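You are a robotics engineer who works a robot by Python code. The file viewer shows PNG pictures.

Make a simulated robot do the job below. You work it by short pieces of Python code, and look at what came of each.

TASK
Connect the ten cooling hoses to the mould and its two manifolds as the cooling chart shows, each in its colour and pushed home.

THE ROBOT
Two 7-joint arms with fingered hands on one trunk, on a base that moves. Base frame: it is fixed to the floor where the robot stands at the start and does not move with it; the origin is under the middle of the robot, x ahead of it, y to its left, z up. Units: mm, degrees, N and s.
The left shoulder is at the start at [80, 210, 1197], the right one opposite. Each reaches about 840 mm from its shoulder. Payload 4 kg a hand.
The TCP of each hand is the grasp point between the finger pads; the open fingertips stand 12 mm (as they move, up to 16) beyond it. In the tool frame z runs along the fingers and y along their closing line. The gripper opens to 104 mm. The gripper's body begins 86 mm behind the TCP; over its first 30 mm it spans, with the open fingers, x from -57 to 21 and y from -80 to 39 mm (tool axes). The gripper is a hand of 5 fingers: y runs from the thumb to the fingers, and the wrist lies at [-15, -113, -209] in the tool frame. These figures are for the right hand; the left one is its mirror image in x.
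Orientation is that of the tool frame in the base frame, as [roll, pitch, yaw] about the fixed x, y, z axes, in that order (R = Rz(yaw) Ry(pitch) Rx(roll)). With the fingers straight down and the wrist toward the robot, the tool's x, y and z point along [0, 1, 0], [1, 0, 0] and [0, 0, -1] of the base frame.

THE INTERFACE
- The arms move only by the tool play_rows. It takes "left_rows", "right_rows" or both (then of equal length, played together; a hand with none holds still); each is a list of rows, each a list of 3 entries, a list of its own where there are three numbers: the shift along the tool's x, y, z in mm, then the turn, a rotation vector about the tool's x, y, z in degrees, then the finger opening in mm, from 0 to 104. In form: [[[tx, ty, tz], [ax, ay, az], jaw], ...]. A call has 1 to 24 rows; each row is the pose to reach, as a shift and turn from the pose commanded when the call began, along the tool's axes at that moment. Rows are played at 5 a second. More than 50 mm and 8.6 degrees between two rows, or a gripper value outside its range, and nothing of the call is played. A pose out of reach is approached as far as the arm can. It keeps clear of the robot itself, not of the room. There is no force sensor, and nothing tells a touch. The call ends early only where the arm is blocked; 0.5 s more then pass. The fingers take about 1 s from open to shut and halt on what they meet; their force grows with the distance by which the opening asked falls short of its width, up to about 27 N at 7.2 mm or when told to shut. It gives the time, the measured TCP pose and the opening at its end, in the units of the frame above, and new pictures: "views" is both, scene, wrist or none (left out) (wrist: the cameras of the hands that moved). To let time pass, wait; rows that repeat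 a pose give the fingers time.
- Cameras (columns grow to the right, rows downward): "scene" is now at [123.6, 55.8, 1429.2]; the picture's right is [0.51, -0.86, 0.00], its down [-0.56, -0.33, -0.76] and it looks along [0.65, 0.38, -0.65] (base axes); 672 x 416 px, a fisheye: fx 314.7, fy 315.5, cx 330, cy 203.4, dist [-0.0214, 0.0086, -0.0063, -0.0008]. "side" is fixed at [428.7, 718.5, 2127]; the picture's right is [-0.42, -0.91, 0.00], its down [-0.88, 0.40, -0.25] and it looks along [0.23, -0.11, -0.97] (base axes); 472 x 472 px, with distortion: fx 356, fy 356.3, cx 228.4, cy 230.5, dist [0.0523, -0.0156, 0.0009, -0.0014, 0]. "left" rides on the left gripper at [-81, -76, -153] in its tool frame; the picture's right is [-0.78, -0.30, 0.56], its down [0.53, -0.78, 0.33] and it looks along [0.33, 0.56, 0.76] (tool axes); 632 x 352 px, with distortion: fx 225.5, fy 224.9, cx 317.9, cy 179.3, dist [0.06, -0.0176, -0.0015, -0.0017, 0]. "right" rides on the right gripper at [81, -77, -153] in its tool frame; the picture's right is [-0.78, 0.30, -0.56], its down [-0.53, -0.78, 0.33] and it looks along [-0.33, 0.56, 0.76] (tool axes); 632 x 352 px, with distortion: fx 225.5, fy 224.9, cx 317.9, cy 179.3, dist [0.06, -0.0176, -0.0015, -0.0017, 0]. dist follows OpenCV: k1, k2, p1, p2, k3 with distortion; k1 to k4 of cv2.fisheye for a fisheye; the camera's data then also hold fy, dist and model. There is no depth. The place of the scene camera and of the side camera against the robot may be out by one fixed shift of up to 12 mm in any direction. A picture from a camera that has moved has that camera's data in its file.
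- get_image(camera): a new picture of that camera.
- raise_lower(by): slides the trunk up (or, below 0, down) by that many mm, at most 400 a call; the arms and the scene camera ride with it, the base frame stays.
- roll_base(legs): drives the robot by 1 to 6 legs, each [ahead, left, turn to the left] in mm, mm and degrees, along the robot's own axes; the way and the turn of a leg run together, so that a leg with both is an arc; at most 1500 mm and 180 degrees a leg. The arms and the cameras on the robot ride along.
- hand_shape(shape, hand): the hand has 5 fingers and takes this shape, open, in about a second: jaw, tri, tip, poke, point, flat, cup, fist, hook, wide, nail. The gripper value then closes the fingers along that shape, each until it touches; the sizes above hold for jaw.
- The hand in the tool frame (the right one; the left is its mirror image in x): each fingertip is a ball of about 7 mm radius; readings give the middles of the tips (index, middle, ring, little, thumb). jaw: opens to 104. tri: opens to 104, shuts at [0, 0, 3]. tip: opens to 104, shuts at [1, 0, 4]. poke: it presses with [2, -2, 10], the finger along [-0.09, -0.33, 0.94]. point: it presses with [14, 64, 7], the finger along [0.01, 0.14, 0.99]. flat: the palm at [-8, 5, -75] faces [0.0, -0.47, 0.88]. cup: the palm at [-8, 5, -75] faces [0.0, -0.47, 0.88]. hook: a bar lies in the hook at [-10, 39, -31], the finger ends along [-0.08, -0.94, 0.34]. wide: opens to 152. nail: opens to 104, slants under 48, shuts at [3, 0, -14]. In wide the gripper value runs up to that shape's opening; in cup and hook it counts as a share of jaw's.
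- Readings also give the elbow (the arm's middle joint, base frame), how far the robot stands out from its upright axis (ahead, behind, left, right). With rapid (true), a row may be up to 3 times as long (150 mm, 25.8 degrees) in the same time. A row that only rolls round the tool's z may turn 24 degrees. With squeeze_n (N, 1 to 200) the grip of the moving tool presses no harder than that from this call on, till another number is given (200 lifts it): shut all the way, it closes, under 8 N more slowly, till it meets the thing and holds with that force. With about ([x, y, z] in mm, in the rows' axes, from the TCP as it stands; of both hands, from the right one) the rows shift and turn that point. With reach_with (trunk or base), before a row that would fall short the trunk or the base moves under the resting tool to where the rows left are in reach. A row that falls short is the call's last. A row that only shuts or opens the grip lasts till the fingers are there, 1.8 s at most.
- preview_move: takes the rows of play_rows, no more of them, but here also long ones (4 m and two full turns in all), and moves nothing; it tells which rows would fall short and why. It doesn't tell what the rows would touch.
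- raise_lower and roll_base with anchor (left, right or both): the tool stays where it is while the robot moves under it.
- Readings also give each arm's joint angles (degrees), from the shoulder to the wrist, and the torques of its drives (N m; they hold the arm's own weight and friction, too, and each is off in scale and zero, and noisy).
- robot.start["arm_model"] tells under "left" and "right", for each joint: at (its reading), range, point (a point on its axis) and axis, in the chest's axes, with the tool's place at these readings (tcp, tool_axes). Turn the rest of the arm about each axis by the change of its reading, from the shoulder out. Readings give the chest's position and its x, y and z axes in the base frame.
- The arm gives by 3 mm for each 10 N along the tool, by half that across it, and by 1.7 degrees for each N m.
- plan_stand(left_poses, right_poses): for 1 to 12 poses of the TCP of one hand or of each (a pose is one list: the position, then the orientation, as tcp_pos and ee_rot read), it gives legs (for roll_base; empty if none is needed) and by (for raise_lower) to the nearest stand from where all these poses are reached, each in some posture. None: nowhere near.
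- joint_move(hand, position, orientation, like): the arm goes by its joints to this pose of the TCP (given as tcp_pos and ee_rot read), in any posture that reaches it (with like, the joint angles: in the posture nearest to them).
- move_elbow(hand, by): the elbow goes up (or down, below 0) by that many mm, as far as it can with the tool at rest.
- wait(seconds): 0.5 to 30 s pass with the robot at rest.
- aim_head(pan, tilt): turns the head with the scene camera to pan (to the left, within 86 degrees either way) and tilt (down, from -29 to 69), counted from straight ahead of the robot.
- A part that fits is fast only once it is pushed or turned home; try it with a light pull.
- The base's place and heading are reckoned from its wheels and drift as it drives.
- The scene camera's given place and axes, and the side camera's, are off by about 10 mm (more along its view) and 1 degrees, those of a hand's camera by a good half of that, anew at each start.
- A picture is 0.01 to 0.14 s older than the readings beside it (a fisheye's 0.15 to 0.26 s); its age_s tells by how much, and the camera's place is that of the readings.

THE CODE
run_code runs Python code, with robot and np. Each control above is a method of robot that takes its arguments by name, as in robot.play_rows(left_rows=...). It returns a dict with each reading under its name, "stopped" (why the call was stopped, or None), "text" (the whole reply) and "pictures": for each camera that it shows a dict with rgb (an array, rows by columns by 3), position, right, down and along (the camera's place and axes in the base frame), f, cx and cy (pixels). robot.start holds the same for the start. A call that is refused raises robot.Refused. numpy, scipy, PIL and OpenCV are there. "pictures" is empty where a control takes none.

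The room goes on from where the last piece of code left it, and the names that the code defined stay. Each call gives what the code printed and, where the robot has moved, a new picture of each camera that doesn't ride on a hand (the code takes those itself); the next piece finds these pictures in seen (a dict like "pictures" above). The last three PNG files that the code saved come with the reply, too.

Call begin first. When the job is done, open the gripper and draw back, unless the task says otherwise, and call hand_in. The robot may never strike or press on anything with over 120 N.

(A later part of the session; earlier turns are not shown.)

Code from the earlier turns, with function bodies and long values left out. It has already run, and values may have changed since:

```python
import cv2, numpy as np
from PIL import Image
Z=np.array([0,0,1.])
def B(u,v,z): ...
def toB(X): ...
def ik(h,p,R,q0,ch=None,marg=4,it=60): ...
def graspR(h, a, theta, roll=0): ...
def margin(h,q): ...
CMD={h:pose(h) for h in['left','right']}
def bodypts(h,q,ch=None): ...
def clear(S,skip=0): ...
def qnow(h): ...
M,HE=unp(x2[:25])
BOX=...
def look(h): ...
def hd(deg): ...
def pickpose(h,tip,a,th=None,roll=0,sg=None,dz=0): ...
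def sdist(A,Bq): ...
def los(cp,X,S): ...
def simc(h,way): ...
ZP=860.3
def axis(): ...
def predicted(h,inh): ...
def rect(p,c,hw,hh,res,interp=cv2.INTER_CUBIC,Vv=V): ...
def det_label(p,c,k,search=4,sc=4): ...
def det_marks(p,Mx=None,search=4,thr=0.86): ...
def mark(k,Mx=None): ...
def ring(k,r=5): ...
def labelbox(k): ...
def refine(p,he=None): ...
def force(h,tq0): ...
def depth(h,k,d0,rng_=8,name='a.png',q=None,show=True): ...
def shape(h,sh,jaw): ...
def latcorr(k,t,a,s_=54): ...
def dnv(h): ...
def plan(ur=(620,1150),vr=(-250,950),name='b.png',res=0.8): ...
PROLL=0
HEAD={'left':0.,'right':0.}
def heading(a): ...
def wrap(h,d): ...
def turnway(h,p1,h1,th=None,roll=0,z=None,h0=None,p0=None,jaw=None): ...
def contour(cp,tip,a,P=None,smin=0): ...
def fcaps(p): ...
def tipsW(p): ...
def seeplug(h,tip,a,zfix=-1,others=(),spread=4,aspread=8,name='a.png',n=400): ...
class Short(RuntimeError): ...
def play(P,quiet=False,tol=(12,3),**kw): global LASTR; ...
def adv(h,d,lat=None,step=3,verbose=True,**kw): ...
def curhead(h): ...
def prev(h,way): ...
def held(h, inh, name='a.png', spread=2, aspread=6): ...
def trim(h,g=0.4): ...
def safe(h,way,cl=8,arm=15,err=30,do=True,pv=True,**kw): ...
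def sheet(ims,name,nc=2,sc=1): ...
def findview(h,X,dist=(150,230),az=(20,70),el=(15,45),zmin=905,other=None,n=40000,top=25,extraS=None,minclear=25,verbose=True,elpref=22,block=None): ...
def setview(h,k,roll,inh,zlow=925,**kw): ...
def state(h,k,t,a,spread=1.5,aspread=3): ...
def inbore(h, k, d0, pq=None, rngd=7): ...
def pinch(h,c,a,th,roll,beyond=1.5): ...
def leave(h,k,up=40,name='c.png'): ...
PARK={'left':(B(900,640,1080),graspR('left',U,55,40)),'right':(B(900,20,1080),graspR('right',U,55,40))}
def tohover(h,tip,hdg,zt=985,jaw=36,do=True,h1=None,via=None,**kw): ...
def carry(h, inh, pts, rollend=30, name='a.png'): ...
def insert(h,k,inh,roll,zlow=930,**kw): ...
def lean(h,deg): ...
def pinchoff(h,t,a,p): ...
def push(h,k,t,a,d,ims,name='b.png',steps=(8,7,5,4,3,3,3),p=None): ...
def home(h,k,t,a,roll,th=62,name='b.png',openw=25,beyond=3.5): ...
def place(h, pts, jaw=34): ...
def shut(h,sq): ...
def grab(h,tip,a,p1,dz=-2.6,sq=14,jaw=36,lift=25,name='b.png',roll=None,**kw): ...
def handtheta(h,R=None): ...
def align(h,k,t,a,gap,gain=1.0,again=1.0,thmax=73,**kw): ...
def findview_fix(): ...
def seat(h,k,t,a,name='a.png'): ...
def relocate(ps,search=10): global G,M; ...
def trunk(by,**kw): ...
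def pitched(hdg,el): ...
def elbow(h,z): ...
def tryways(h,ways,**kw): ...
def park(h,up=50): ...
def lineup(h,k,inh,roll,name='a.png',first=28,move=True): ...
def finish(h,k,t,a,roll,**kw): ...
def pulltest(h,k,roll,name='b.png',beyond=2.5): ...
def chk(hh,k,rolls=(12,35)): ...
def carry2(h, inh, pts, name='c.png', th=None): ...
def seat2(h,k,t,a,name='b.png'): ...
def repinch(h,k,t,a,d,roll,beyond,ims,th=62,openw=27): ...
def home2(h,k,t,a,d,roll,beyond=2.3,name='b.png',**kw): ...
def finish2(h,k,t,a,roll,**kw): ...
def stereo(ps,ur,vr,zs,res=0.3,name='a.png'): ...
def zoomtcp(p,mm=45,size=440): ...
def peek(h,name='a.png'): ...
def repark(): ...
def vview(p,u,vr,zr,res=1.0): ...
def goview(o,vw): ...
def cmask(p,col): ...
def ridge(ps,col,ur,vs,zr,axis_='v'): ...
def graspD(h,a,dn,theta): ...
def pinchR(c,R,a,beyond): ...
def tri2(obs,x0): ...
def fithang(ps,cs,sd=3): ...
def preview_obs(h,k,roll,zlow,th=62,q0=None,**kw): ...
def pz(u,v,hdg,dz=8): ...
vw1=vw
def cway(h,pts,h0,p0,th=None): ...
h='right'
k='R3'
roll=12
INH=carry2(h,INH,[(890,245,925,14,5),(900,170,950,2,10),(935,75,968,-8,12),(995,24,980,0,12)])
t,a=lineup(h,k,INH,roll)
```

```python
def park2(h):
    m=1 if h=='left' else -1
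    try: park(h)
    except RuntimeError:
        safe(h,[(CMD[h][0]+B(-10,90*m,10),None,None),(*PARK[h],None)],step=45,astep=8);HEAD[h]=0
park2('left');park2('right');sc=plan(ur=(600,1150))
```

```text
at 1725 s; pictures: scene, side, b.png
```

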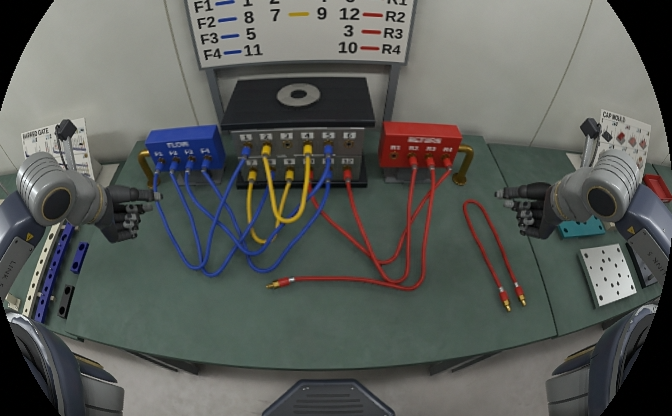

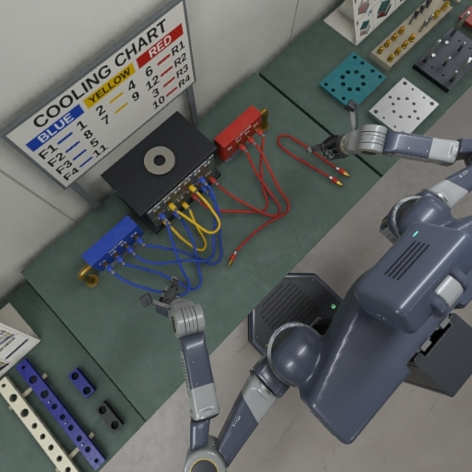

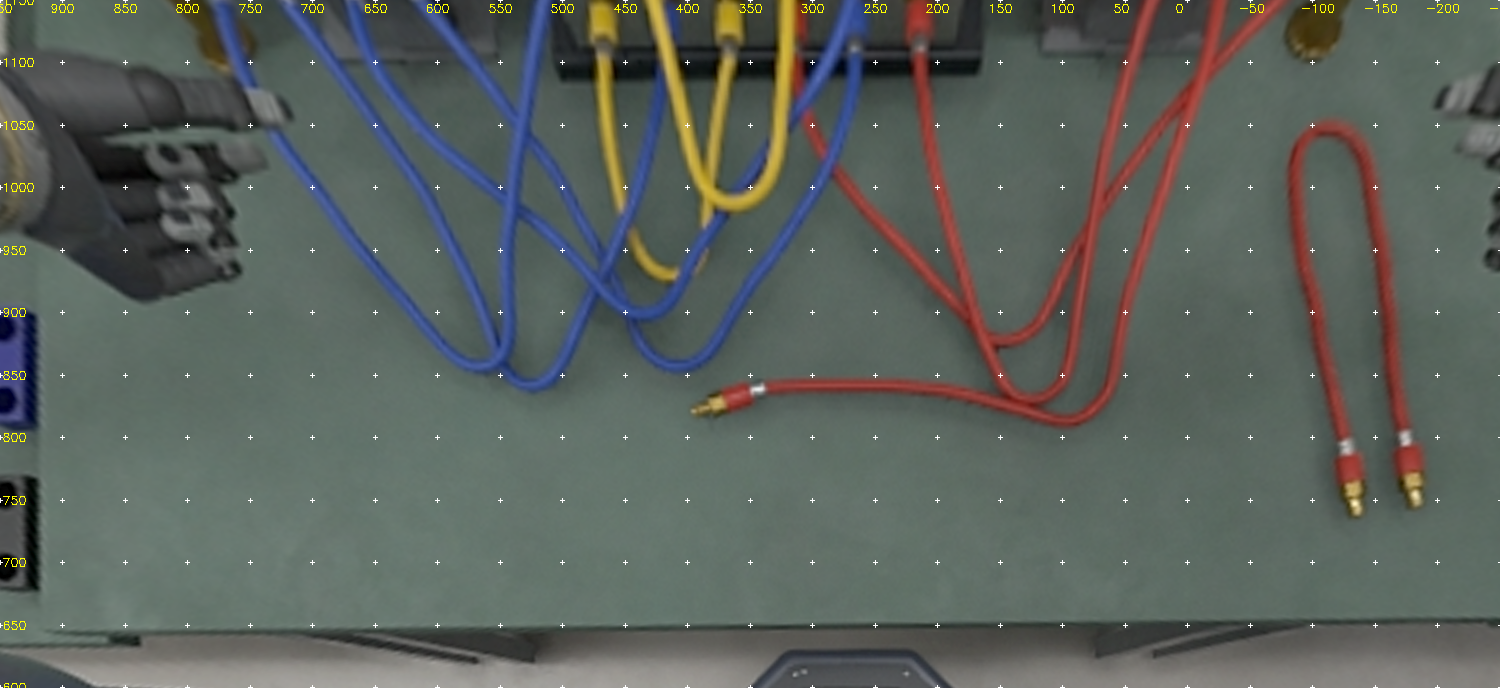

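```python
h='left';k='3';roll=12
chk(h,k,(12,))
print(tohover(h,B(821,397,ZP),110,via=(830,480,1020),zt=985,jaw=32,do=False))
```

```text
left 3 12 ins [  14.   85. -103.   82. -129.   95.   -3.] 0.0 20 (60.6, 'mould', 1)
left 3 12 home [  11.   87. -101.   70. -122.   91.  -15.] 0.0 24 (28.7, 'mtop', 3)
check {'clear': (32.6, 'mtop', 17), 'err': 0.2, 'marg': 4, 'q': [-3, 80, -121, 41, -52, 105, 71], 'arm': 259} every row is in reach
{'clear': (32.6, 'mtop', 17), 'err': 0.2, 'marg': 4, 'q': [-3, 80, -121, 41, -52, 105, 71], 'arm': 259}
at 1725 s; pictures: scene, side
```

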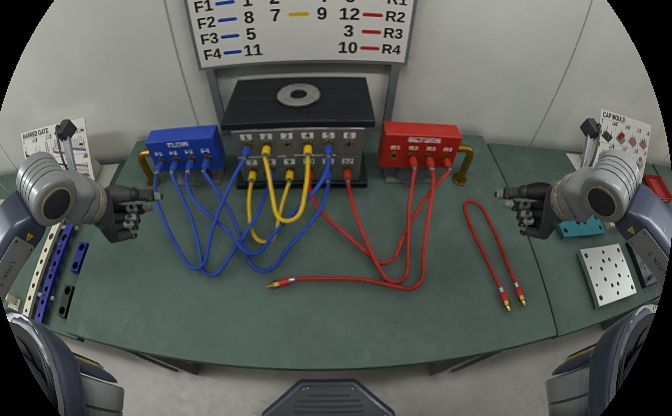

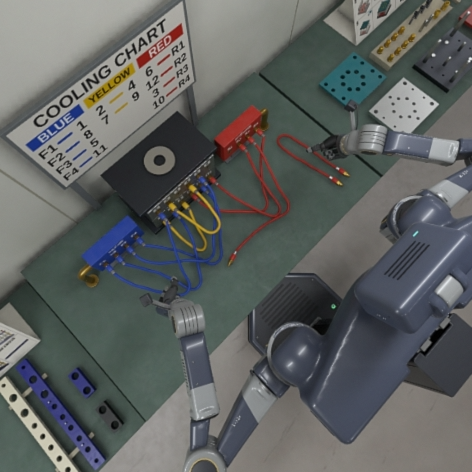

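```python
def poly(P,n=12,r=5):
    P=np.array([B(*x) for x in P]);return np.array([np.r_[P[i]+(P[i+1]-P[i])*s,r] for i in range(len(P)-1) for s in np.linspace(0,1,n)])
HOS=np.vstack([poly([(1100,313,996),(1040,313,996),(930,330,968),(900,360,952),(930,390,962),(1040,405,992),(1100,405,996)]),poly([(1100,267,996),(1040,267,996),(960,295,935),(900,350,875),(858,400,857)])])
pp,RR=pickpose(h,B(821,397,ZP),hd(110),roll=PROLL,dz=-2.8)
q,e=ik(h,pp,RR,np.array([-3,80,-121,41,-52,105,71.]));print(PROLL,q.round(),e,sdist(bodypts(h,q),HOS),clear(bodypts(h,q)))
if sdist(bodypts(h,q),HOS)>-3:
    tohover(h,B(821,397,ZP),110,via=(800,480,1020),zt=985,jaw=32); tip,a,p1=seeplug(h,B(821,397,ZP),hd(110))
    q0,e=ik(h,*pinch(h,M[k]-axis()*115,axis(),58,roll),np.array([14,85,-103,82,-129,95,-3.]))
    vw=preview_obs(h,k,roll,zlow=1012,n=80000,q0=q0)
```

```text
0 [  -4.   74. -122.   40.  -53.  100.   71.] 0.06264488205020967 -11.475649719141195 (-2.1, 'table', 0)
at 1725 s; pictures: none, as the robot has not moved
```

```python
for th_ in(58,66):
  for ro in(0,8,14,20):
    pp,RR=pickpose(h,B(821,397,ZP),hd(110),roll=ro,dz=-2.8,th=th_)
    q,e=ik(h,pp,RR,np.array([-3,80,-121,41,-52,105,71.]));S=bodypts(h,q)
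    D=np.linalg.norm(S[:,None,:3]-HOS[None,:,:3],axis=2)-S[:,None,3]-5;i,j=np.unravel_index(D.argmin(),D.shape)
    print(th_,ro,q.round(),round(e,1),round(D.min(),1),i,toB(S[i,:3]).round(),S[i,3],toB(HOS[j,:3]).round(),clear(S))
```

```text
58 0 [  -4.   74. -122.   40.  -53.  100.   71.] 0.1 -11.5 13 [922. 296. 971.] 42.0 [930. 330. 968.] (-2.1, 'table', 0)
58 8 [  -3.   78. -124.   49.  -56.   93.   79.] 0.1 0.7 13 [906. 290. 979.] 42.0 [930. 330. 968.] (-4.3, 'table', 0)
58 14 [  -2.   80. -126.   56.  -59.   88.   85.] 0.0 11.8 13 [894. 286. 982.] 42.0 [930. 330. 968.] (-6.2, 'table', 0)
58 20 [  -2.   83. -128.   61.  -62.   83.   91.] 0.0 16.5 1 [850. 364. 864.] 8.0 [873. 382. 864.] (-7.9, 'table', 0)
66 0 [   2.   77. -121.   49.  -54.   94.   69.] 0.1 -19.5 13 [916. 311. 983.] 42.0 [930. 330. 968.] (-2.0, 'table', 0)
66 8 [   4.   80. -123.   58.  -57.   86.   76.] 0.0 -1.9 13 [899. 305. 990.] 42.0 [930. 330. 968.] (-4.4, 'table', 0)
66 14 [   4.   83. -125.   64.  -61.   81.   83.] 0.0 11.8 13 [886. 300. 993.] 42.0 [930. 330. 968.] (-6.2, 'table', 0)
66 20 [   3.   85. -127.   69.  -64.   76.   89.] 0.1 16.5 1 [850. 364. 864.] 8.0 [873. 382. 864.] (-7.8, 'table', 0)
at 1725 s; pictures: none, as the robot has not moved
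```

```python
tohover(h,B(821,397,ZP),110,via=(790,470,1020),zt=1000,jaw=30,roll=8); tip,a,p1=seeplug(h,B(821,397,ZP),hd(110))
q0,e=ik(h,*pinch(h,M[k]-axis()*115,axis(),58,roll),np.array([14,85,-103,82,-129,95,-3.]))
vw=preview_obs(h,k,roll,zlow=1012,n=80000,q0=q0)
pts=[(815,352,915,100,10),(810,335,975,60,12),(870,335,1020,20,12),(930,350,1022,5,12),(992,358,1018,0,12)]
w=cway(h,pts,110,CMD[h][0]);print(simc(h,w),prev(h,w))
```

```text
left at [851.4 361.7 910.2] dev [ 1.4  2.9 -0.8] [0.1 0.1 0.1] w 29.0 q [  -1   85 -124   53  -53   96   79] elb [ 824.  485. 1250.]
plug tip [821.9 393.5 860.3] heading 110.1 pitch 0.0 score 56.0 marks 0 [ 0.1  1.2 -0.3  0.   0.1  0. ]
view: tcp [1030.  264. 1046.] cam [1005.  143. 1198.] d 305 el 41 q [  35.   76.  -92.   93. -122.   49.  -13.] 14237 35
{'clear': (47.7, 'table', 0), 'err': 0.0, 'marg': 12, 'q': [6, 110, -127, 90, -100, 77, 8], 'arm': 208} every row is in reach
at 1732 s; pictures: scene, side, a.png
```

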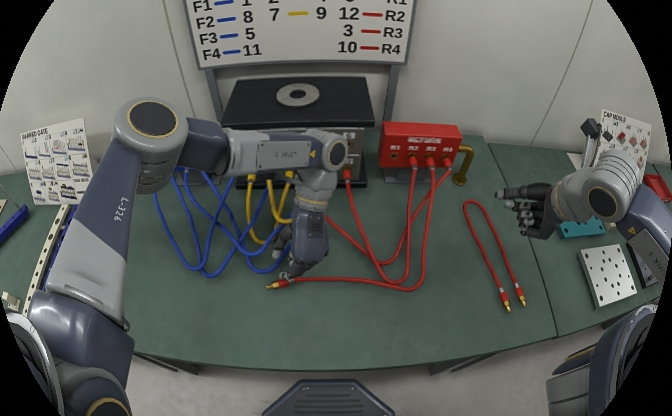

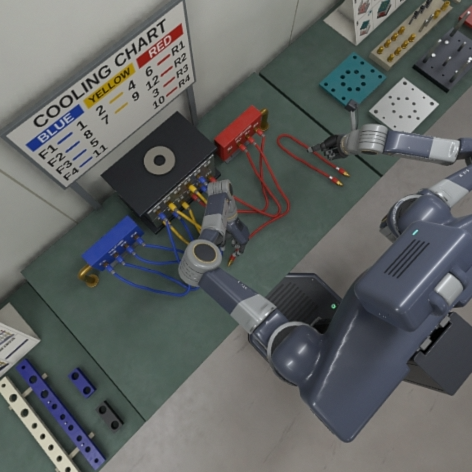

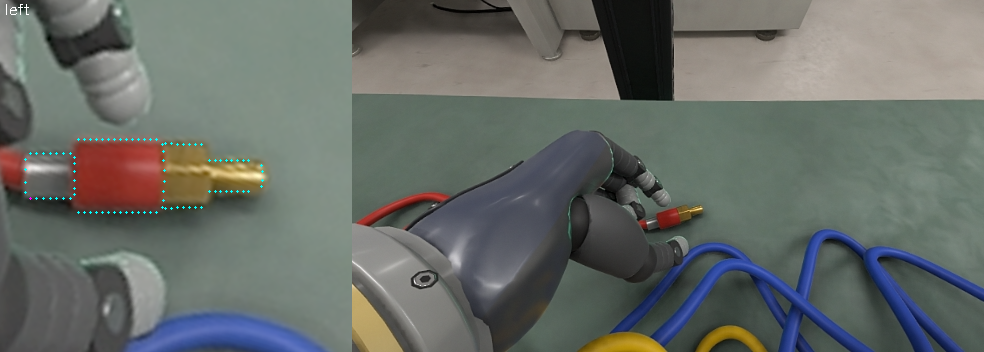

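```python
q_,e=ik('right',*vw1,qnow('right'),marg=10,it=25);print(q_.round(),e,margin('right',q_))
vw3=preview_obs(h,k,roll,zlow=1005,n=120000,q0=q0,el=(12,30),dist=(200,330),az=(45,76))
```

```text
[ 39.  73. -86.  92. -73.  66.   1.] 0.002890421620883832 48.86265371367914
view: tcp [1023.  259. 1043.] cam [1007.   78. 1114.] d 314 el 22 q [ 39.  67. -85.  89. -96.  48.   2.] 26752 105
at 1732 s; pictures: none, as the robot has not moved
```

```python
vw=vw1
INH=grab(h,tip,a,p1,dz=-2.0,jaw=28,roll=8)
INH=carry2(h,INH,[(815,352,915,100,10),(810,338,975,60,12),(865,335,1018,20,12)])
```

```text
width 14.0 12.5 dev [-1.1  0.7  2.4] [[0.5, 15.2, 4.5], [0.3, -13.3, 3.2]]
held c [-3.9  0.3  5.6] theta 56.6 yaw -1.0 sc 44 w 12.5
left at [ 866.1  335.7 1019. ] dev [1.1 0.7 1. ] [-0.   0.   0.3] w 15.0 q [  -4  109 -120  100  -86   94   41] elb [ 808.  474. 1373.]
held c [-3.  -0.1  6.7] theta 59.4 yaw -1.9 sc 44 w 15.0
at 1742 s; pictures: scene, side, b.png, c.png
```

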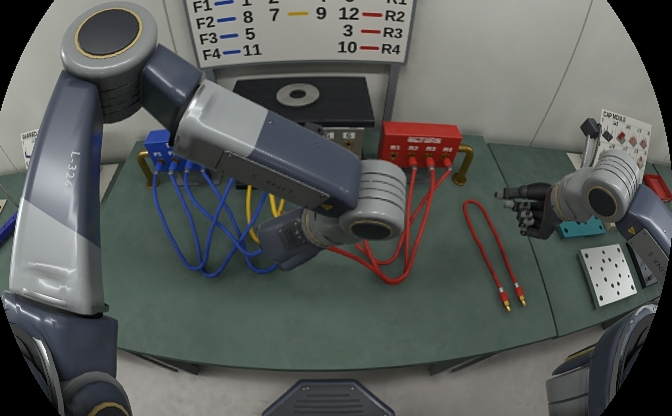

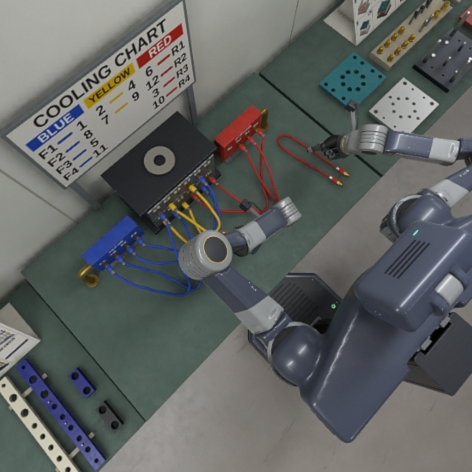

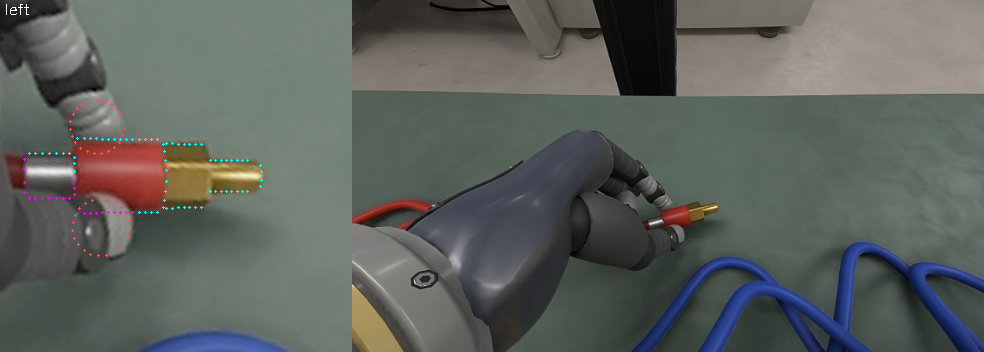

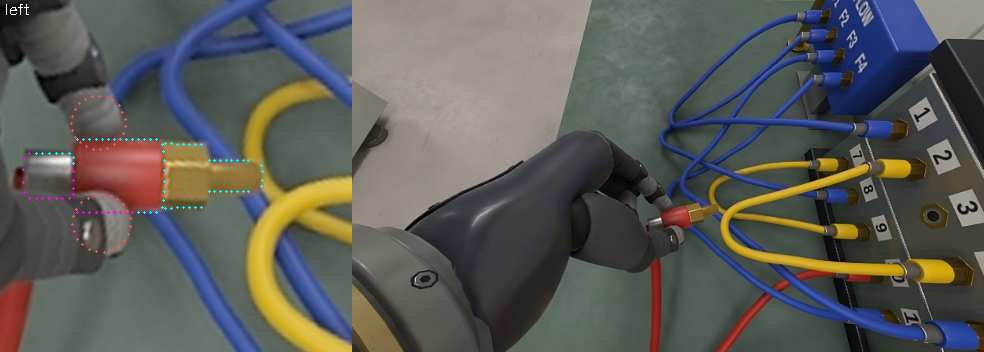

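```python
INH=carry2(h,INH,[(930,350,1028,5,12),(995,358,1020,0,12)])
goview('right',vw)
q=look('right');Image.fromarray(cv2.resize(q['rgb'],None,fx=2,fy=2,interpolation=cv2.INTER_CUBIC)).save('a.png')
```

```text
left at [ 994.3  358.  1021.3] dev [-0.7  0.   1.3] [-0.2 -0.   0.1] w 11.5 q [   8  108 -122   90 -103   82    7] elb [ 804.  531. 1368.]
held c [-2.9 -0.2  7. ] theta 54.5 yaw -4.0 sc 42 w 11.5
right at [ 916.1  274.1 1044.7] dev [-1.2  1.2  1. ] [-0.2  0.3  0.2] w 26.3 q [ 40  74 -86  93 -72  66   1] elb [ 735. -144. 1179.]
at 1746 s; pictures: scene, side, c.png, a.png
```

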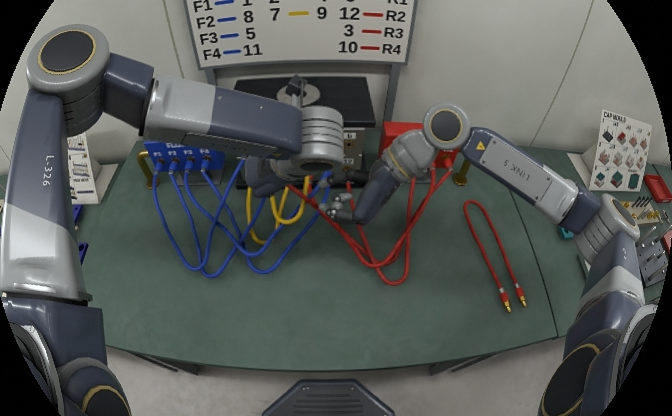

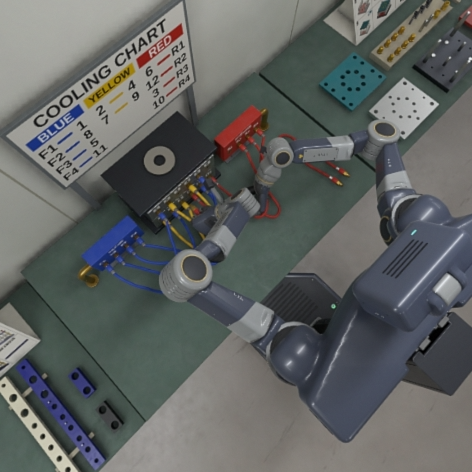

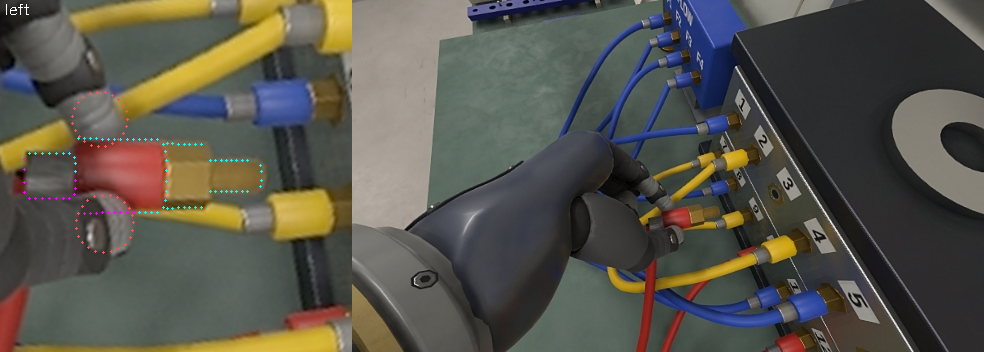

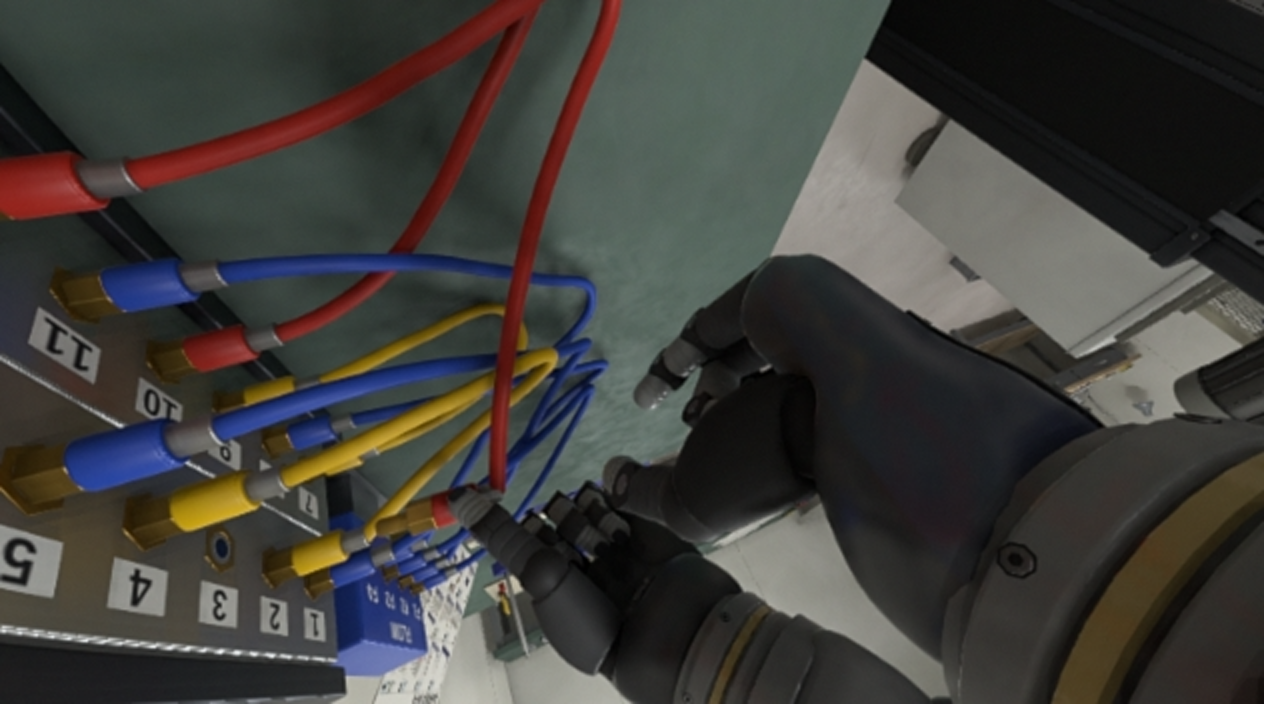

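```python
t,a=lineup(h,k,INH,roll)
```

```text
tip [1073.2  362.   993.8] head 3.5 pitch -1.2 sc 41 | in hand c [-3.   0.3  6.6] theta 54.0 yaw -0.8 w 14.4 t 1747.4
   rel [-28.5   3.6  -2.3] 9 8
tip [1086.8  357.8  996.1] head -0.1 pitch -0.6 sc 39 | in hand c [-2.4 -0.2  6.8] theta 53.3 yaw -1.4 w 14.5 t 1748.3
   rel [-15.   -0.6   0. ] 8 8
tip [1097.1  357.6  997. ] head -0.3 pitch -0.2 sc 38 | in hand c [-2.5 -0.4  6.7] theta 53.3 yaw -1.6 w 14.5 t 1749.1
   rel [-4.6 -0.8  0.9] 8 6
tip [1097.3  357.9  996.3] head -0.4 pitch 0.3 sc 38 | in hand c [-2.4 -0.3  7. ] theta 53.8 yaw -1.8 w 14.5 t 1749.7
   rel [-4.4 -0.5  0.3] 8 6
at 1750 s; pictures: scene, side, a.png
```

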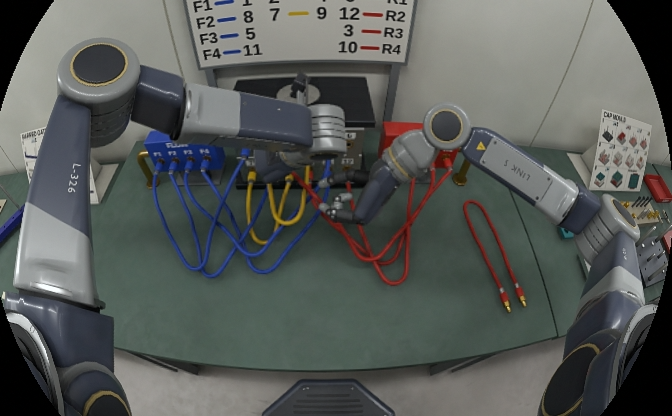

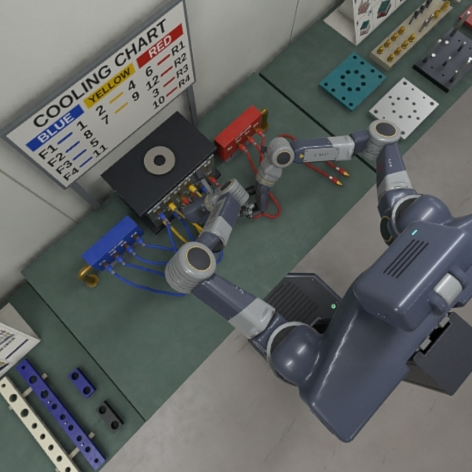

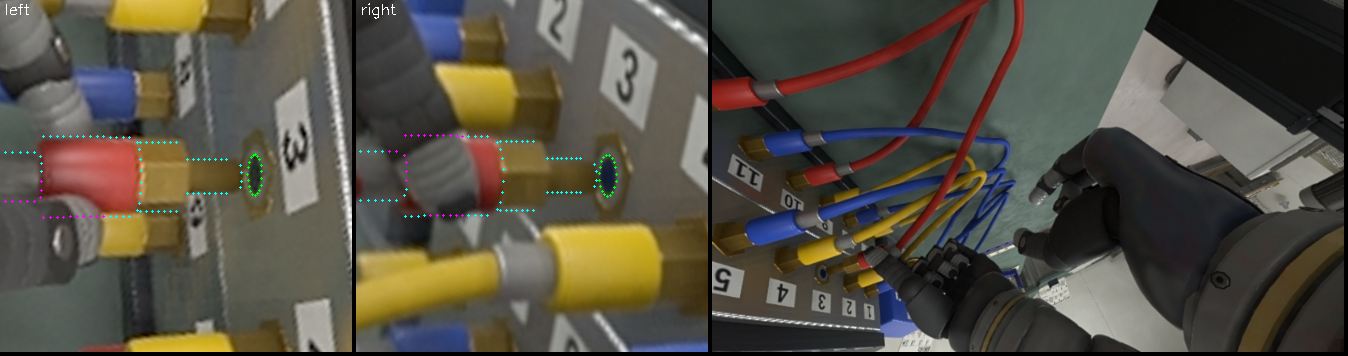

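```python
t,a,d,p=seat2(h,k,t,a)
if d>6.5:
    t,a,d=home2(h,k,t,a,d,roll);leave(h,k)
```

```text
3 depth 3.0 head -1.4 pitch 0.1 sc 0.41 marks 7 6 dev [-0.9  0.   1.1] w 13.0
     grip [39.9 -0.6  0.8 14.4]
  3 depth 4.2 head -0.2 pitch 0.0 sc 0.42 marks 7 5 dev [-2.2  0.3  1. ] w 12.8
     grip [40.3 -1.7  0.8 11.4]
  3 depth 7.7 head -0.7 pitch 2.6 sc 0.48 marks 7 5 dev [-1.8  0.8  0.3] w 12.8
     grip [40.4 -2.4  0.1 11.4]
  3 depth 8.0 head -0.4 pitch 3.1 sc 0.46 marks 7 5 dev [-0.1  0.4  0.7] w 28.0
  3 depth 7.7 head 0.1 pitch 2.6 sc 0.59 marks 7 5 dev [ 0.4 -0.7  0.6] w 28.1
  3 depth 7.7 head -2.3 pitch 3.7 sc 0.61 marks 7 5 dev [-1.4  0.1  1.8] w 4.4
     pinch [57.2  1.1  0.4  9.2]
  3 depth 8.8 head -0.8 pitch 2.8 sc 0.61 marks 7 5 dev [-5.4  1.3  0.6] w 4.4
     pinch [56.8  0.7  0.5  7. ]
  3 depth 9.0 head -1.5 pitch 3.3 sc 0.60 marks 7 5 dev [-6.5  1.8  0.1] w 4.0
     pinch [54.2  0.6 -0.7  8.7]
  3 depth 9.7 head 1.1 pitch -0.2 sc 0.59 marks 7 5 dev [-8.   1.6 -1.2] w 3.9
     pinch [52.   1.9  2.2  7.2]
  3 depth 14.0 head -2.3 pitch 1.7 sc 0.50 marks 6 5 dev [-8.2  1.7  0.3] w 3.9
     pinch [52.1  0.2 -0.8  6.9]
  3 depth 14.1 head -2.2 pitch 1.7 sc 0.51 marks 6 5 dev [-10.4   1.8   0.5] w 3.9
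  3 depth 13.9 head -2.0 pitch 0.4 sc 0.54 marks 7 5 dev [4.3 1.8 0.7] w 3.7
  pull [-9.9  0.5 -0.2]
  3 depth 13.9 head -1.2 pitch -0.3 sc 0.53 marks 4 5 dev [-0.1  0.   0.3] w 27.2
at 1767 s; pictures: scene, side, b.png, c.png
```

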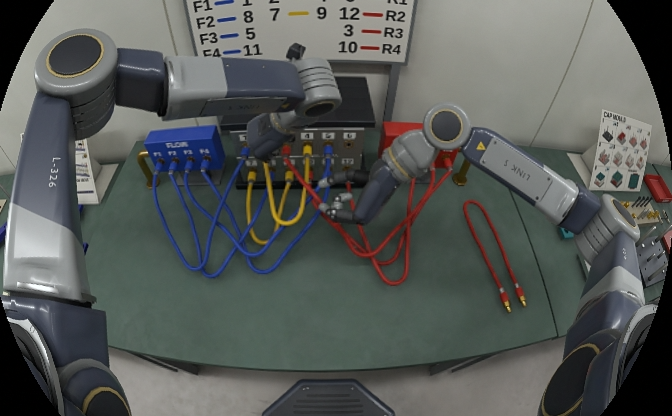

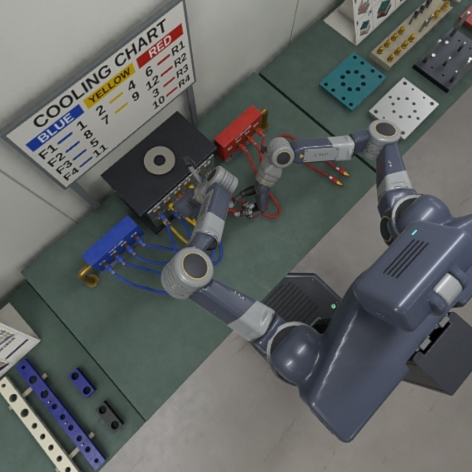

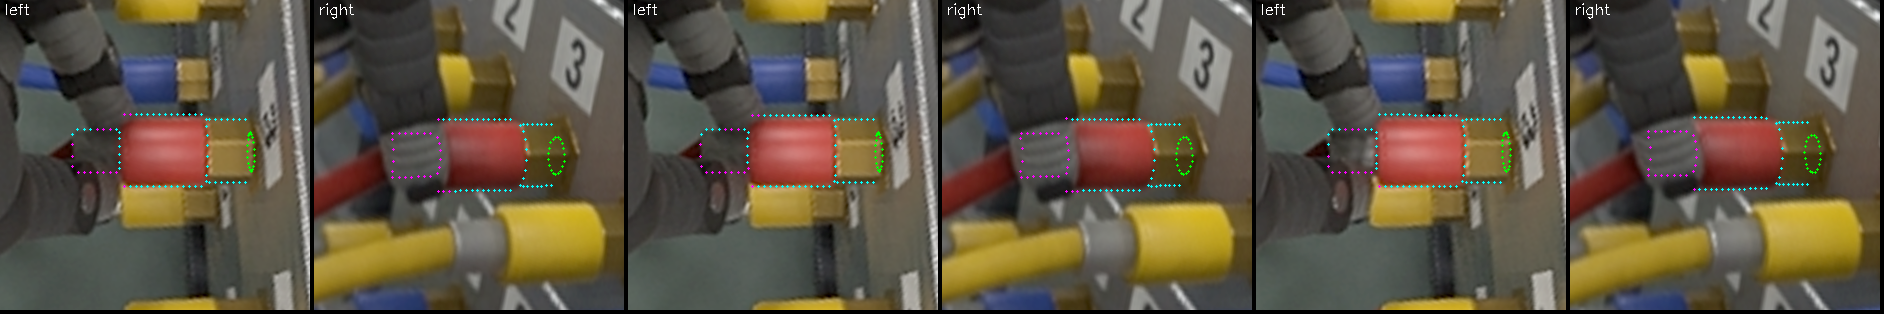

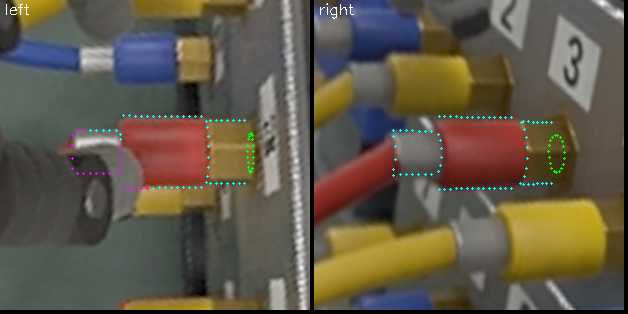

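```python
park2('right');park2('left');sc=plan(ur=(600,1150),vr=(-350,700))
```

```text
at 1774 s; pictures: scene, side, b.png
```

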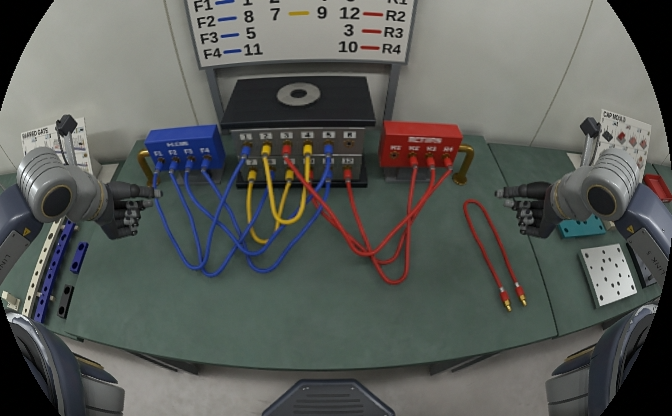

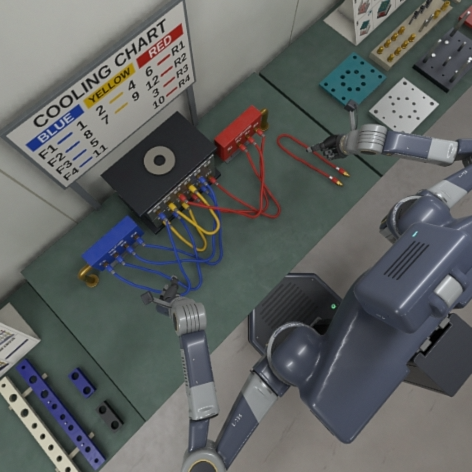

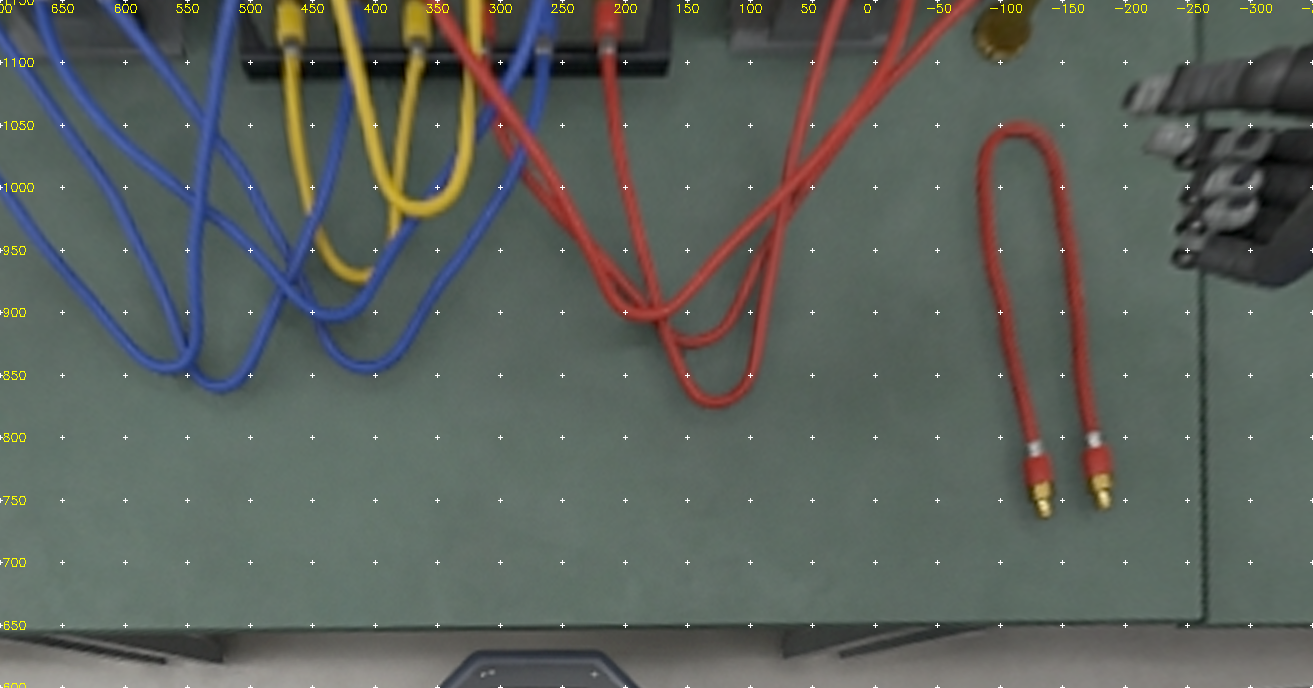

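```python
h='right'
def pzh(h,u,v,z,hdg,th=66,ro=0,jaw=None):
    pp,RR=pinch(h,B(u,v,z),hd(hdg),th,ro,-2.6);return (pp,RR,jaw)
HOS=np.vstack([poly([(1100,-19,961),(1050,-19,961),(990,20,915),(940,80,880),(880,140,860)]),poly([(1100,25,961),(1050,25,961),(990,50,945),(940,100,915),(885,175,895)]),poly([(1100,68,961),(1050,68,961),(940,80,905),(850,100,865),(828,128,857)])])
C=np.array([745,-150.])
def arc(ang,r,z): return pzh(h,C[0]+r*np.cos(np.radians(ang)),C[1]+r*np.sin(np.radians(ang)),z,ang-12)
g=pzh(h,985,-88,855.3,3,jaw=26)
sw=[pzh(h,978,-90,900,3),arc(20,222,960),arc(35,212,975),arc(55,212,975),arc(75,218,960),arc(90,240,915),pzh(h,728,120,875,84),pzh(h,715,170,862,88)]
print(simc(h,[(g[0]+Z*120,g[1],26),g]+sw),prev(h,[(g[0]+Z*120,g[1],26),g]+sw))
q=qnow(h)
for p_,R_,j in [g]+sw:
    q,e=ik(h,p_,R_,q);print(toB(p_).round(),q.round(),round(e,1),round(sdist(bodypts(h,q),HOS)),clear(bodypts(h,q)))
```

```text
{'clear': (-1.6, 'table', 0), 'err': 40.6, 'marg': 4, 'q': [103, 50, -143, 127, -160, 47, -122], 'arm': 358} right hand would fall short: row 18, 19, 20, 21, 22, 23, 24 (row 18: joint 5 at its end (1 is at the shoulder); short by 7.0 mm and 2.0 degrees; another posture of the arm reaches the last pose; with reach_with the robot looks for a place from which the rows are in reach)
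[984. -91. 861.] [  47.   77. -123.   85. -146.   75.  -21.] 0.3 58 (-1.5, 'table', 0)
[977. -93. 906.] [  50.   83. -120.   92. -142.   78.  -23.] 0.0 68 (43.1, 'table', 0)
[953. -77. 966.] [  55.   91. -116.  105. -138.   82.  -25.] 0.2 81 (103.2, 'table', 0)
[918. -31. 981.] [  58.   94. -118.  118. -144.   77.  -28.] 0.1 93 (118.1, 'table', 1)
[867.  21. 981.] [  63.   96. -124.  130. -156.   69.  -33.] 0.2 101 (118.1, 'table', 1)
[803.  58. 966.] [ 103.   57. -121.  138. -160.   65. -100.] 10.2 101 (105.4, 'table', 0)
[747.  88. 921.] [ 103.   69. -135.  135. -160.   44. -104.] 22.8 82 (61.5, 'table', 0)
[730. 118. 881.] [ 103.   63. -142.  128. -160.   38. -113.] 31.1 63 (20.8, 'table', 0)
[717. 168. 868.] [ 103.   50. -143.  127. -160.   47. -122.] 40.6 64 (11.1, 'table', 0)
at 1774 s; pictures: scene, side
```

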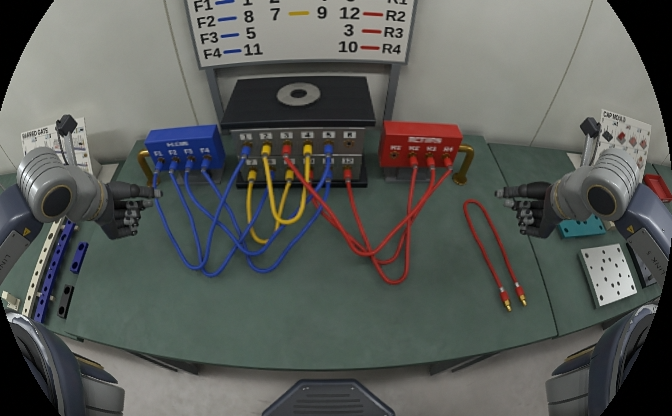

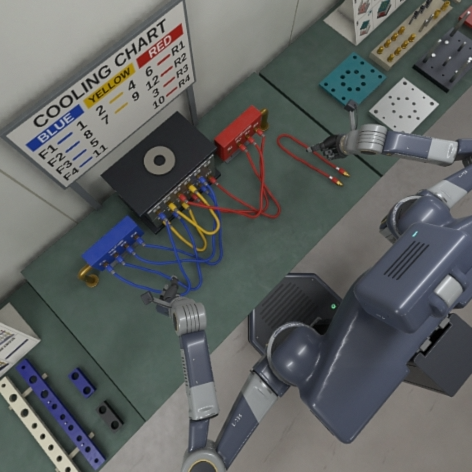

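```python
def arc(ang,r,z): return pzh(h,C[0]+r*np.cos(np.radians(ang)),C[1]+r*np.sin(np.radians(ang)),z,ang-12-180)
g=pzh(h,985,-88,855.3,-177,jaw=26)
sw=[pzh(h,978,-90,900,-177),arc(20,222,960),arc(35,212,975),arc(55,212,975),arc(75,218,960),arc(90,240,915),pzh(h,728,120,875,-96),pzh(h,715,200,862,-92),pzh(h,708,300,860,-90),pzh(h,705,420,860,-90)]
app=[(B(880,-50,1030),graspR(h,hd(0),66,15),26)]+turnway(h,np.r_[g[0][:2],1010],-177,th=66,jaw=26,p0=B(880,-50,1030))+[(g[0]+Z*45,g[1],26)]
print(simc(h,app),prev(h,app))
print(simc(h,app+[g]+sw),prev(h,app+[g]+sw))
q=qnow(h)
for p_,R_,j in app+[g]+sw:
    q,e=ik(h,p_,R_,q);print(toB(p_).round(),q.round(),round(e,1),round(sdist(bodypts(h,q),HOS)),clear(bodypts(h,q)))
print(BOX)
```

```text
{'clear': (30.8, 'red', 13), 'err': 27.4, 'marg': 4, 'q': [26, 73, -51, 6, -105, 105, 75], 'arm': 453} right hand would fall short: row 16, 17, 18, 19, 20, 21, 22, 23, 24 (row 16: joint 3, 6 at its end (1 is at the shoulder); short by 5.0 mm and 6.0 degrees; no clear posture reaches the last pose from here; it does with the base 100.0 mm ahead and 0.0 to the left; it does with the tool turned by [12.0, -28.0, 0.0] degrees about the base axes; with reach_with the robot looks for a place from which the rows are in reach)
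{'clear': (3.1, 'table', 0), 'err': 36.0, 'marg': 4, 'q': [-53, 73, -128, 13, -32, 101, 69], 'arm': 58} right hand would fall short: row 9, 10, 11, 12, 13, 14, 15 (row 9: joint 3, 6 at its end (1 is at the shoulder); short by 5.0 mm and 6.0 degrees; another posture of the arm reaches the last pose; with reach_with the robot looks for a place from which the rows are in reach)
[ 880.  -50. 1030.] [  68.  100. -102.  121. -118.   83.  -21.] 0.0 149 (163.0, 'table', 0)
[ 907.  -59. 1025.] [  37.   98. -109.   91.  -99.  111.   13.] 0.0 127 (162.3, 'table', 0)
[ 933.  -68. 1020.] [  23.   99. -127.   52.  -65.  111.   27.] 0.0 111 (123.6, 'red', 13)
[ 960.  -77. 1015.] [  21.   96. -143.   28.  -32.  111.   47.] 20.7 93 (99.2, 'red', 12)
[ 986.  -85. 1010.] [  26.   87. -143.    8.  -11.  111.   77.] 15.9 78 (58.7, 'red', 8)
[986. -85. 906.] [ 27.  74. -63.   6. -92. 105.  75.] 27.4 19 (30.8, 'red', 13)
[986. -85. 861.] [ 27.  70. -64.   6. -93.  99.  73.] 36.0 28 (4.7, 'table', 0)
[979. -87. 906.] [ 27.  73. -64.   6. -92. 105.  74.] 23.9 23 (33.5, 'red', 13)
[955. -71. 966.] [  25.   83. -142.    9.  -15.  111.   72.] 0.5 45 (51.6, 'red', 12)
[919. -26. 981.] [  27.   95. -142.   38.  -18.  101.   70.] 0.0 63 (84.2, 'red', 13)
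[866.  26. 981.] [  23.  102. -142.   60.  -23.   93.   66.] 0.0 86 (118.1, 'table', 0)
[800.  63. 966.] [  18.  106. -142.   79.  -30.   84.   63.] 0.3 100 (103.1, 'table', 0)
[743.  92. 921.] [   9.  102. -143.   89.  -38.   74.   66.] 0.0 88 (58.1, 'table', 0)
[726. 122. 881.] [   2.   95. -143.   86.  -42.   71.   68.] 0.1 71 (18.1, 'table', 0)
[713. 202. 868.] [ -11.   89. -139.   77.  -40.   74.   73.] 0.3 109 (5.3, 'table', 0)
[706. 301. 866.] [ -27.   84. -133.   59.  -37.   82.   75.] 0.0 181 (3.1, 'table', 0)
[703. 421. 866.] [ -53.   73. -128.   13.  -32.  101.   69.] 0.1 266 (3.1, 'table', 0)
{'table': [(np.float64(660.1016881761316), np.float64(1321.1016881761318)), (np.float64(-1492.3408957538488), np.float64(2207.6591042461514)), (810, 852)], 'mould': [(np.float64(1101.1016881761318), np.float64(1271.1016881761318)), (np.float64(191.6591042461513), np.float64(479.6591042461513)), (852, 1045)], 'mtop': [(np.float64(1087.1016881761318), np.float64(1286.1016881761318)), (np.float64(167.6591042461513), np.float64(503.6591042461513)), (1040, 1066)], 'mbase': [(np.float64(1087.1016881761318), np.float64(1286.1016881761318)), (np.float64(167.6591042461513), np.float64(503.6591042461513)), (852, 873)], 'blue': [(np.float64(1100.5590849085515), np.float64(1165.5590849085515)), (np.float64(527.9822095545494), np.float64(729.9822095545494)), (852, 1020)], 'red': [(np.float64(1100.1016881761318), np.float64(1166.1016881761318)), (np.float64(-127.34089575384873), np.float64(142.6591042461513)), (852, 1017)], 'chart': [(np.float64(1301.5590849085515), np.float64(1401.5590849085515)), (np.float64(38.98220955454944), np.float64(613.9822095545494)), (852, 2000)], 'pipe': [(np.float64(1114.5590849085515), np.float64(1144.5590849085515)), (np.float64(723.9822095545494), np.float64(791.9822095545494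)), (852, 977)], 'wall': [(np.float64(1344.5590849085515), np.float64(1501.5590849085515)), (np.float64(-2001.0177904454506), np.float64(2998.9822095545496)), (0, 3000)], 'boardL': [(np.float64(1091.5590849085515), np.float64(1291.5590849085515)), (np.float64(1003.9822095545494), np.float64(1418.9822095545494)), (810, 1130)], 'Fplugs': [(np.float64(1041.5590849085515), np.float64(1101.5590849085515)), (np.float64(546.9822095545494), np.float64(702.9822095545494)), (950, 973)]}
at 1774 s; pictures: scene, side
```

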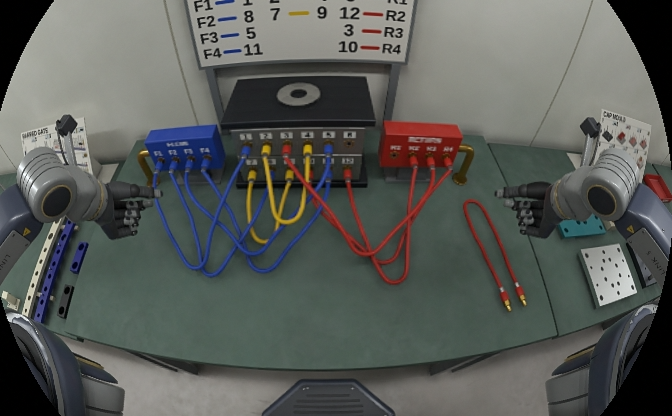

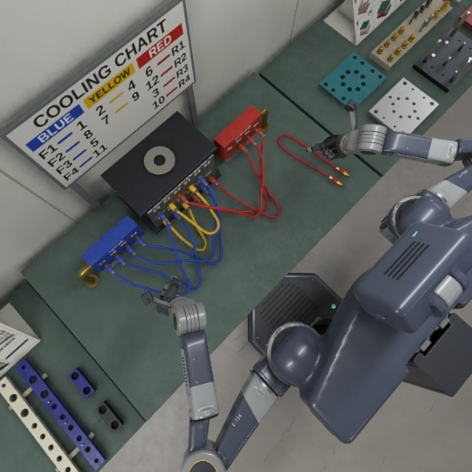

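```python
def arc(ang,r,z,hh): return pzh(h,C[0]+r*np.cos(np.radians(ang)),C[1]+r*np.sin(np.radians(ang)),z,hh)
g=pzh(h,985,-88,855.3,3,jaw=26)
for hm in(30,38,45):
    sw=[pzh(h,978,-90,900,3),arc(20,222,955,8),arc(35,212,965,20),arc(55,214,960,min(hm,34)),arc(72,224,940,hm),arc(84,245,900,hm),pzh(h,755,125,862,hm)]
    w=[(g[0]+Z*120,g[1],26),g]+sw
    print(hm,simc(h,w),prev(h,w)[:120])
```

```text
30 {'clear': (-1.6, 'table', 0), 'err': 0.0, 'marg': 4, 'q': [21, 64, -141, 121, -160, 108, 12], 'arm': 365} every row is in reach
38 {'clear': (-1.6, 'table', 0), 'err': 8.6, 'marg': 4, 'q': [19, 68, -143, 123, -160, 104, 10], 'arm': 373} every row is in reach
45 {'clear': (-1.6, 'table', 0), 'err': 19.6, 'marg': 4, 'q': [19, 71, -143, 124, -160, 101, 4], 'arm': 380} right hand would fall short: row 21, 22, 23, 24 (row 21: joint 3, 5 at its end (1 is at the shoulder); short by 23.0 mm
at 1774 s; pictures: scene, side
```

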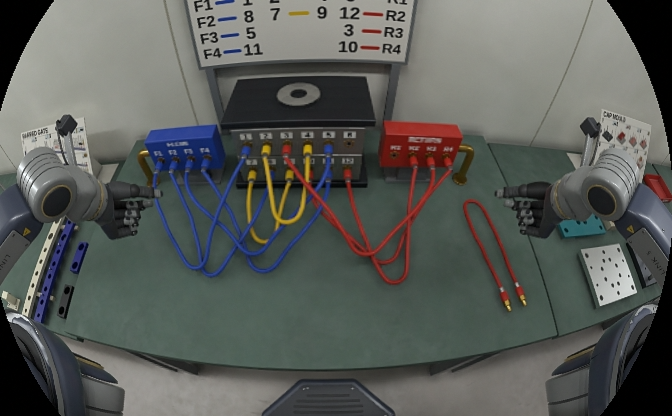

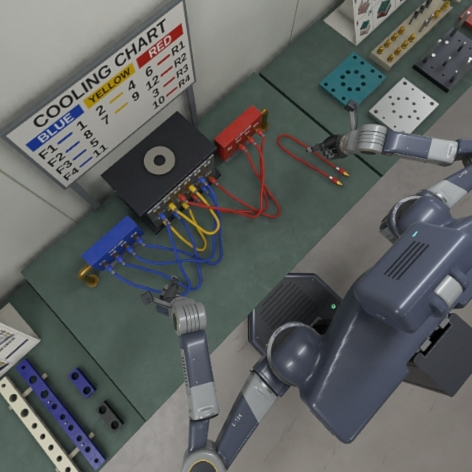

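```python
HOS=np.vstack([HOS,poly([(1100,-19,961),(1045,-19,961)],r=10),poly([(1100,25,961),(1045,25,961)],r=10)])
for th_,u0 in((80,975),(80,955),(86,975)):
    def arc(ang,r,z): return pzh(h,C[0]+r*np.cos(np.radians(ang)),C[1]+r*np.sin(np.radians(ang)),z,ang-12-180,th=th_)
    g=pzh(h,u0,-89,855.3,-177,jaw=26,th=th_);r0=np.hypot(u0-C[0],-89-C[1])
    sw=[pzh(h,u0-4,-90,890,-177,th=th_),arc(22,r0-14,935),arc(35,r0-18,945),arc(55,r0-18,945),arc(75,r0-12,930),arc(90,r0,895),pzh(h,728,120,868,-96,th=th_),pzh(h,715,200,862,-92,th=th_),pzh(h,708,300,860,-90,th=th_),pzh(h,705,400,860,-90,th=th_)]
    app=[(B(850,-50,1030),graspR(h,hd(0),66,15),26)]+turnway(h,B(900,-90,990),-177,th=th_,jaw=26,p0=B(850,-50,1030))+[(g[0]+Z*45,g[1],26)]
    print(th_,u0,simc(h,app),prev(h,app)[:100])
    print(simc(h,app+[g]+sw),prev(h,app+[g]+sw)[:100])
    q=qnow(h);o=[]
    for p_,R_,j in app+[g]+sw:
        q,e=ik(h,p_,R_,q);o.append((round(e),round(sdist(bodypts(h,q),HOS))))
    print(o)
```

```text
80 975 {'clear': (43.4, 'table', 0), 'err': 0.2, 'marg': 4, 'q': [36, 77, -106, 20, -48, 94, 71], 'arm': 482} every row is in reach
{'clear': (-1.5, 'table', 0), 'err': 0.3, 'marg': 4, 'q': [-29, 71, -101, 48, -63, 87, 76], 'arm': 103} every row is in reach
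[(0, 170), (0, 155), (0, 146), (0, 134), (0, 111), (0, 24), (0, 32), (0, 25), (0, 35), (0, 51), (0, 73), (0, 72), (0, 78), (0, 69), (0, 105), (0, 156), (0, 214)]
80 955 {'clear': (43.4, 'table', 0), 'err': 0.2, 'marg': 4, 'q': [43, 78, -107, 32, -49, 91, 74], 'arm': 482} every row is in reach
{'clear': (-1.6, 'table', 0), 'err': 0.2, 'marg': 4, 'q': [-28, 71, -101, 48, -63, 87, 76], 'arm': 103} every row is in reach
[(0, 170), (0, 155), (0, 146), (0, 134), (0, 111), (0, 34), (0, 41), (0, 36), (0, 53), (0, 65), (0, 84), (0, 84), (0, 87), (0, 69), (0, 105), (0, 156), (0, 214)]
86 975 {'clear': (43.4, 'table', 0), 'err': 0.1, 'marg': 4, 'q': [44, 78, -105, 33, -49, 86, 71], 'arm': 489} every row is in reach
{'clear': (-1.6, 'table', 0), 'err': 0.1, 'marg': 4, 'q': [-23, 71, -101, 55, -64, 82, 75], 'arm': 115} every row is in reach
[(0, 170), (0, 155), (0, 146), (0, 141), (0, 117), (0, 29), (0, 33), (0, 29), (0, 41), (0, 58), (0, 73), (0, 72), (0, 78), (0, 70), (0, 104), (0, 145), (0, 199)]
at 1774 s; pictures: scene, side
```

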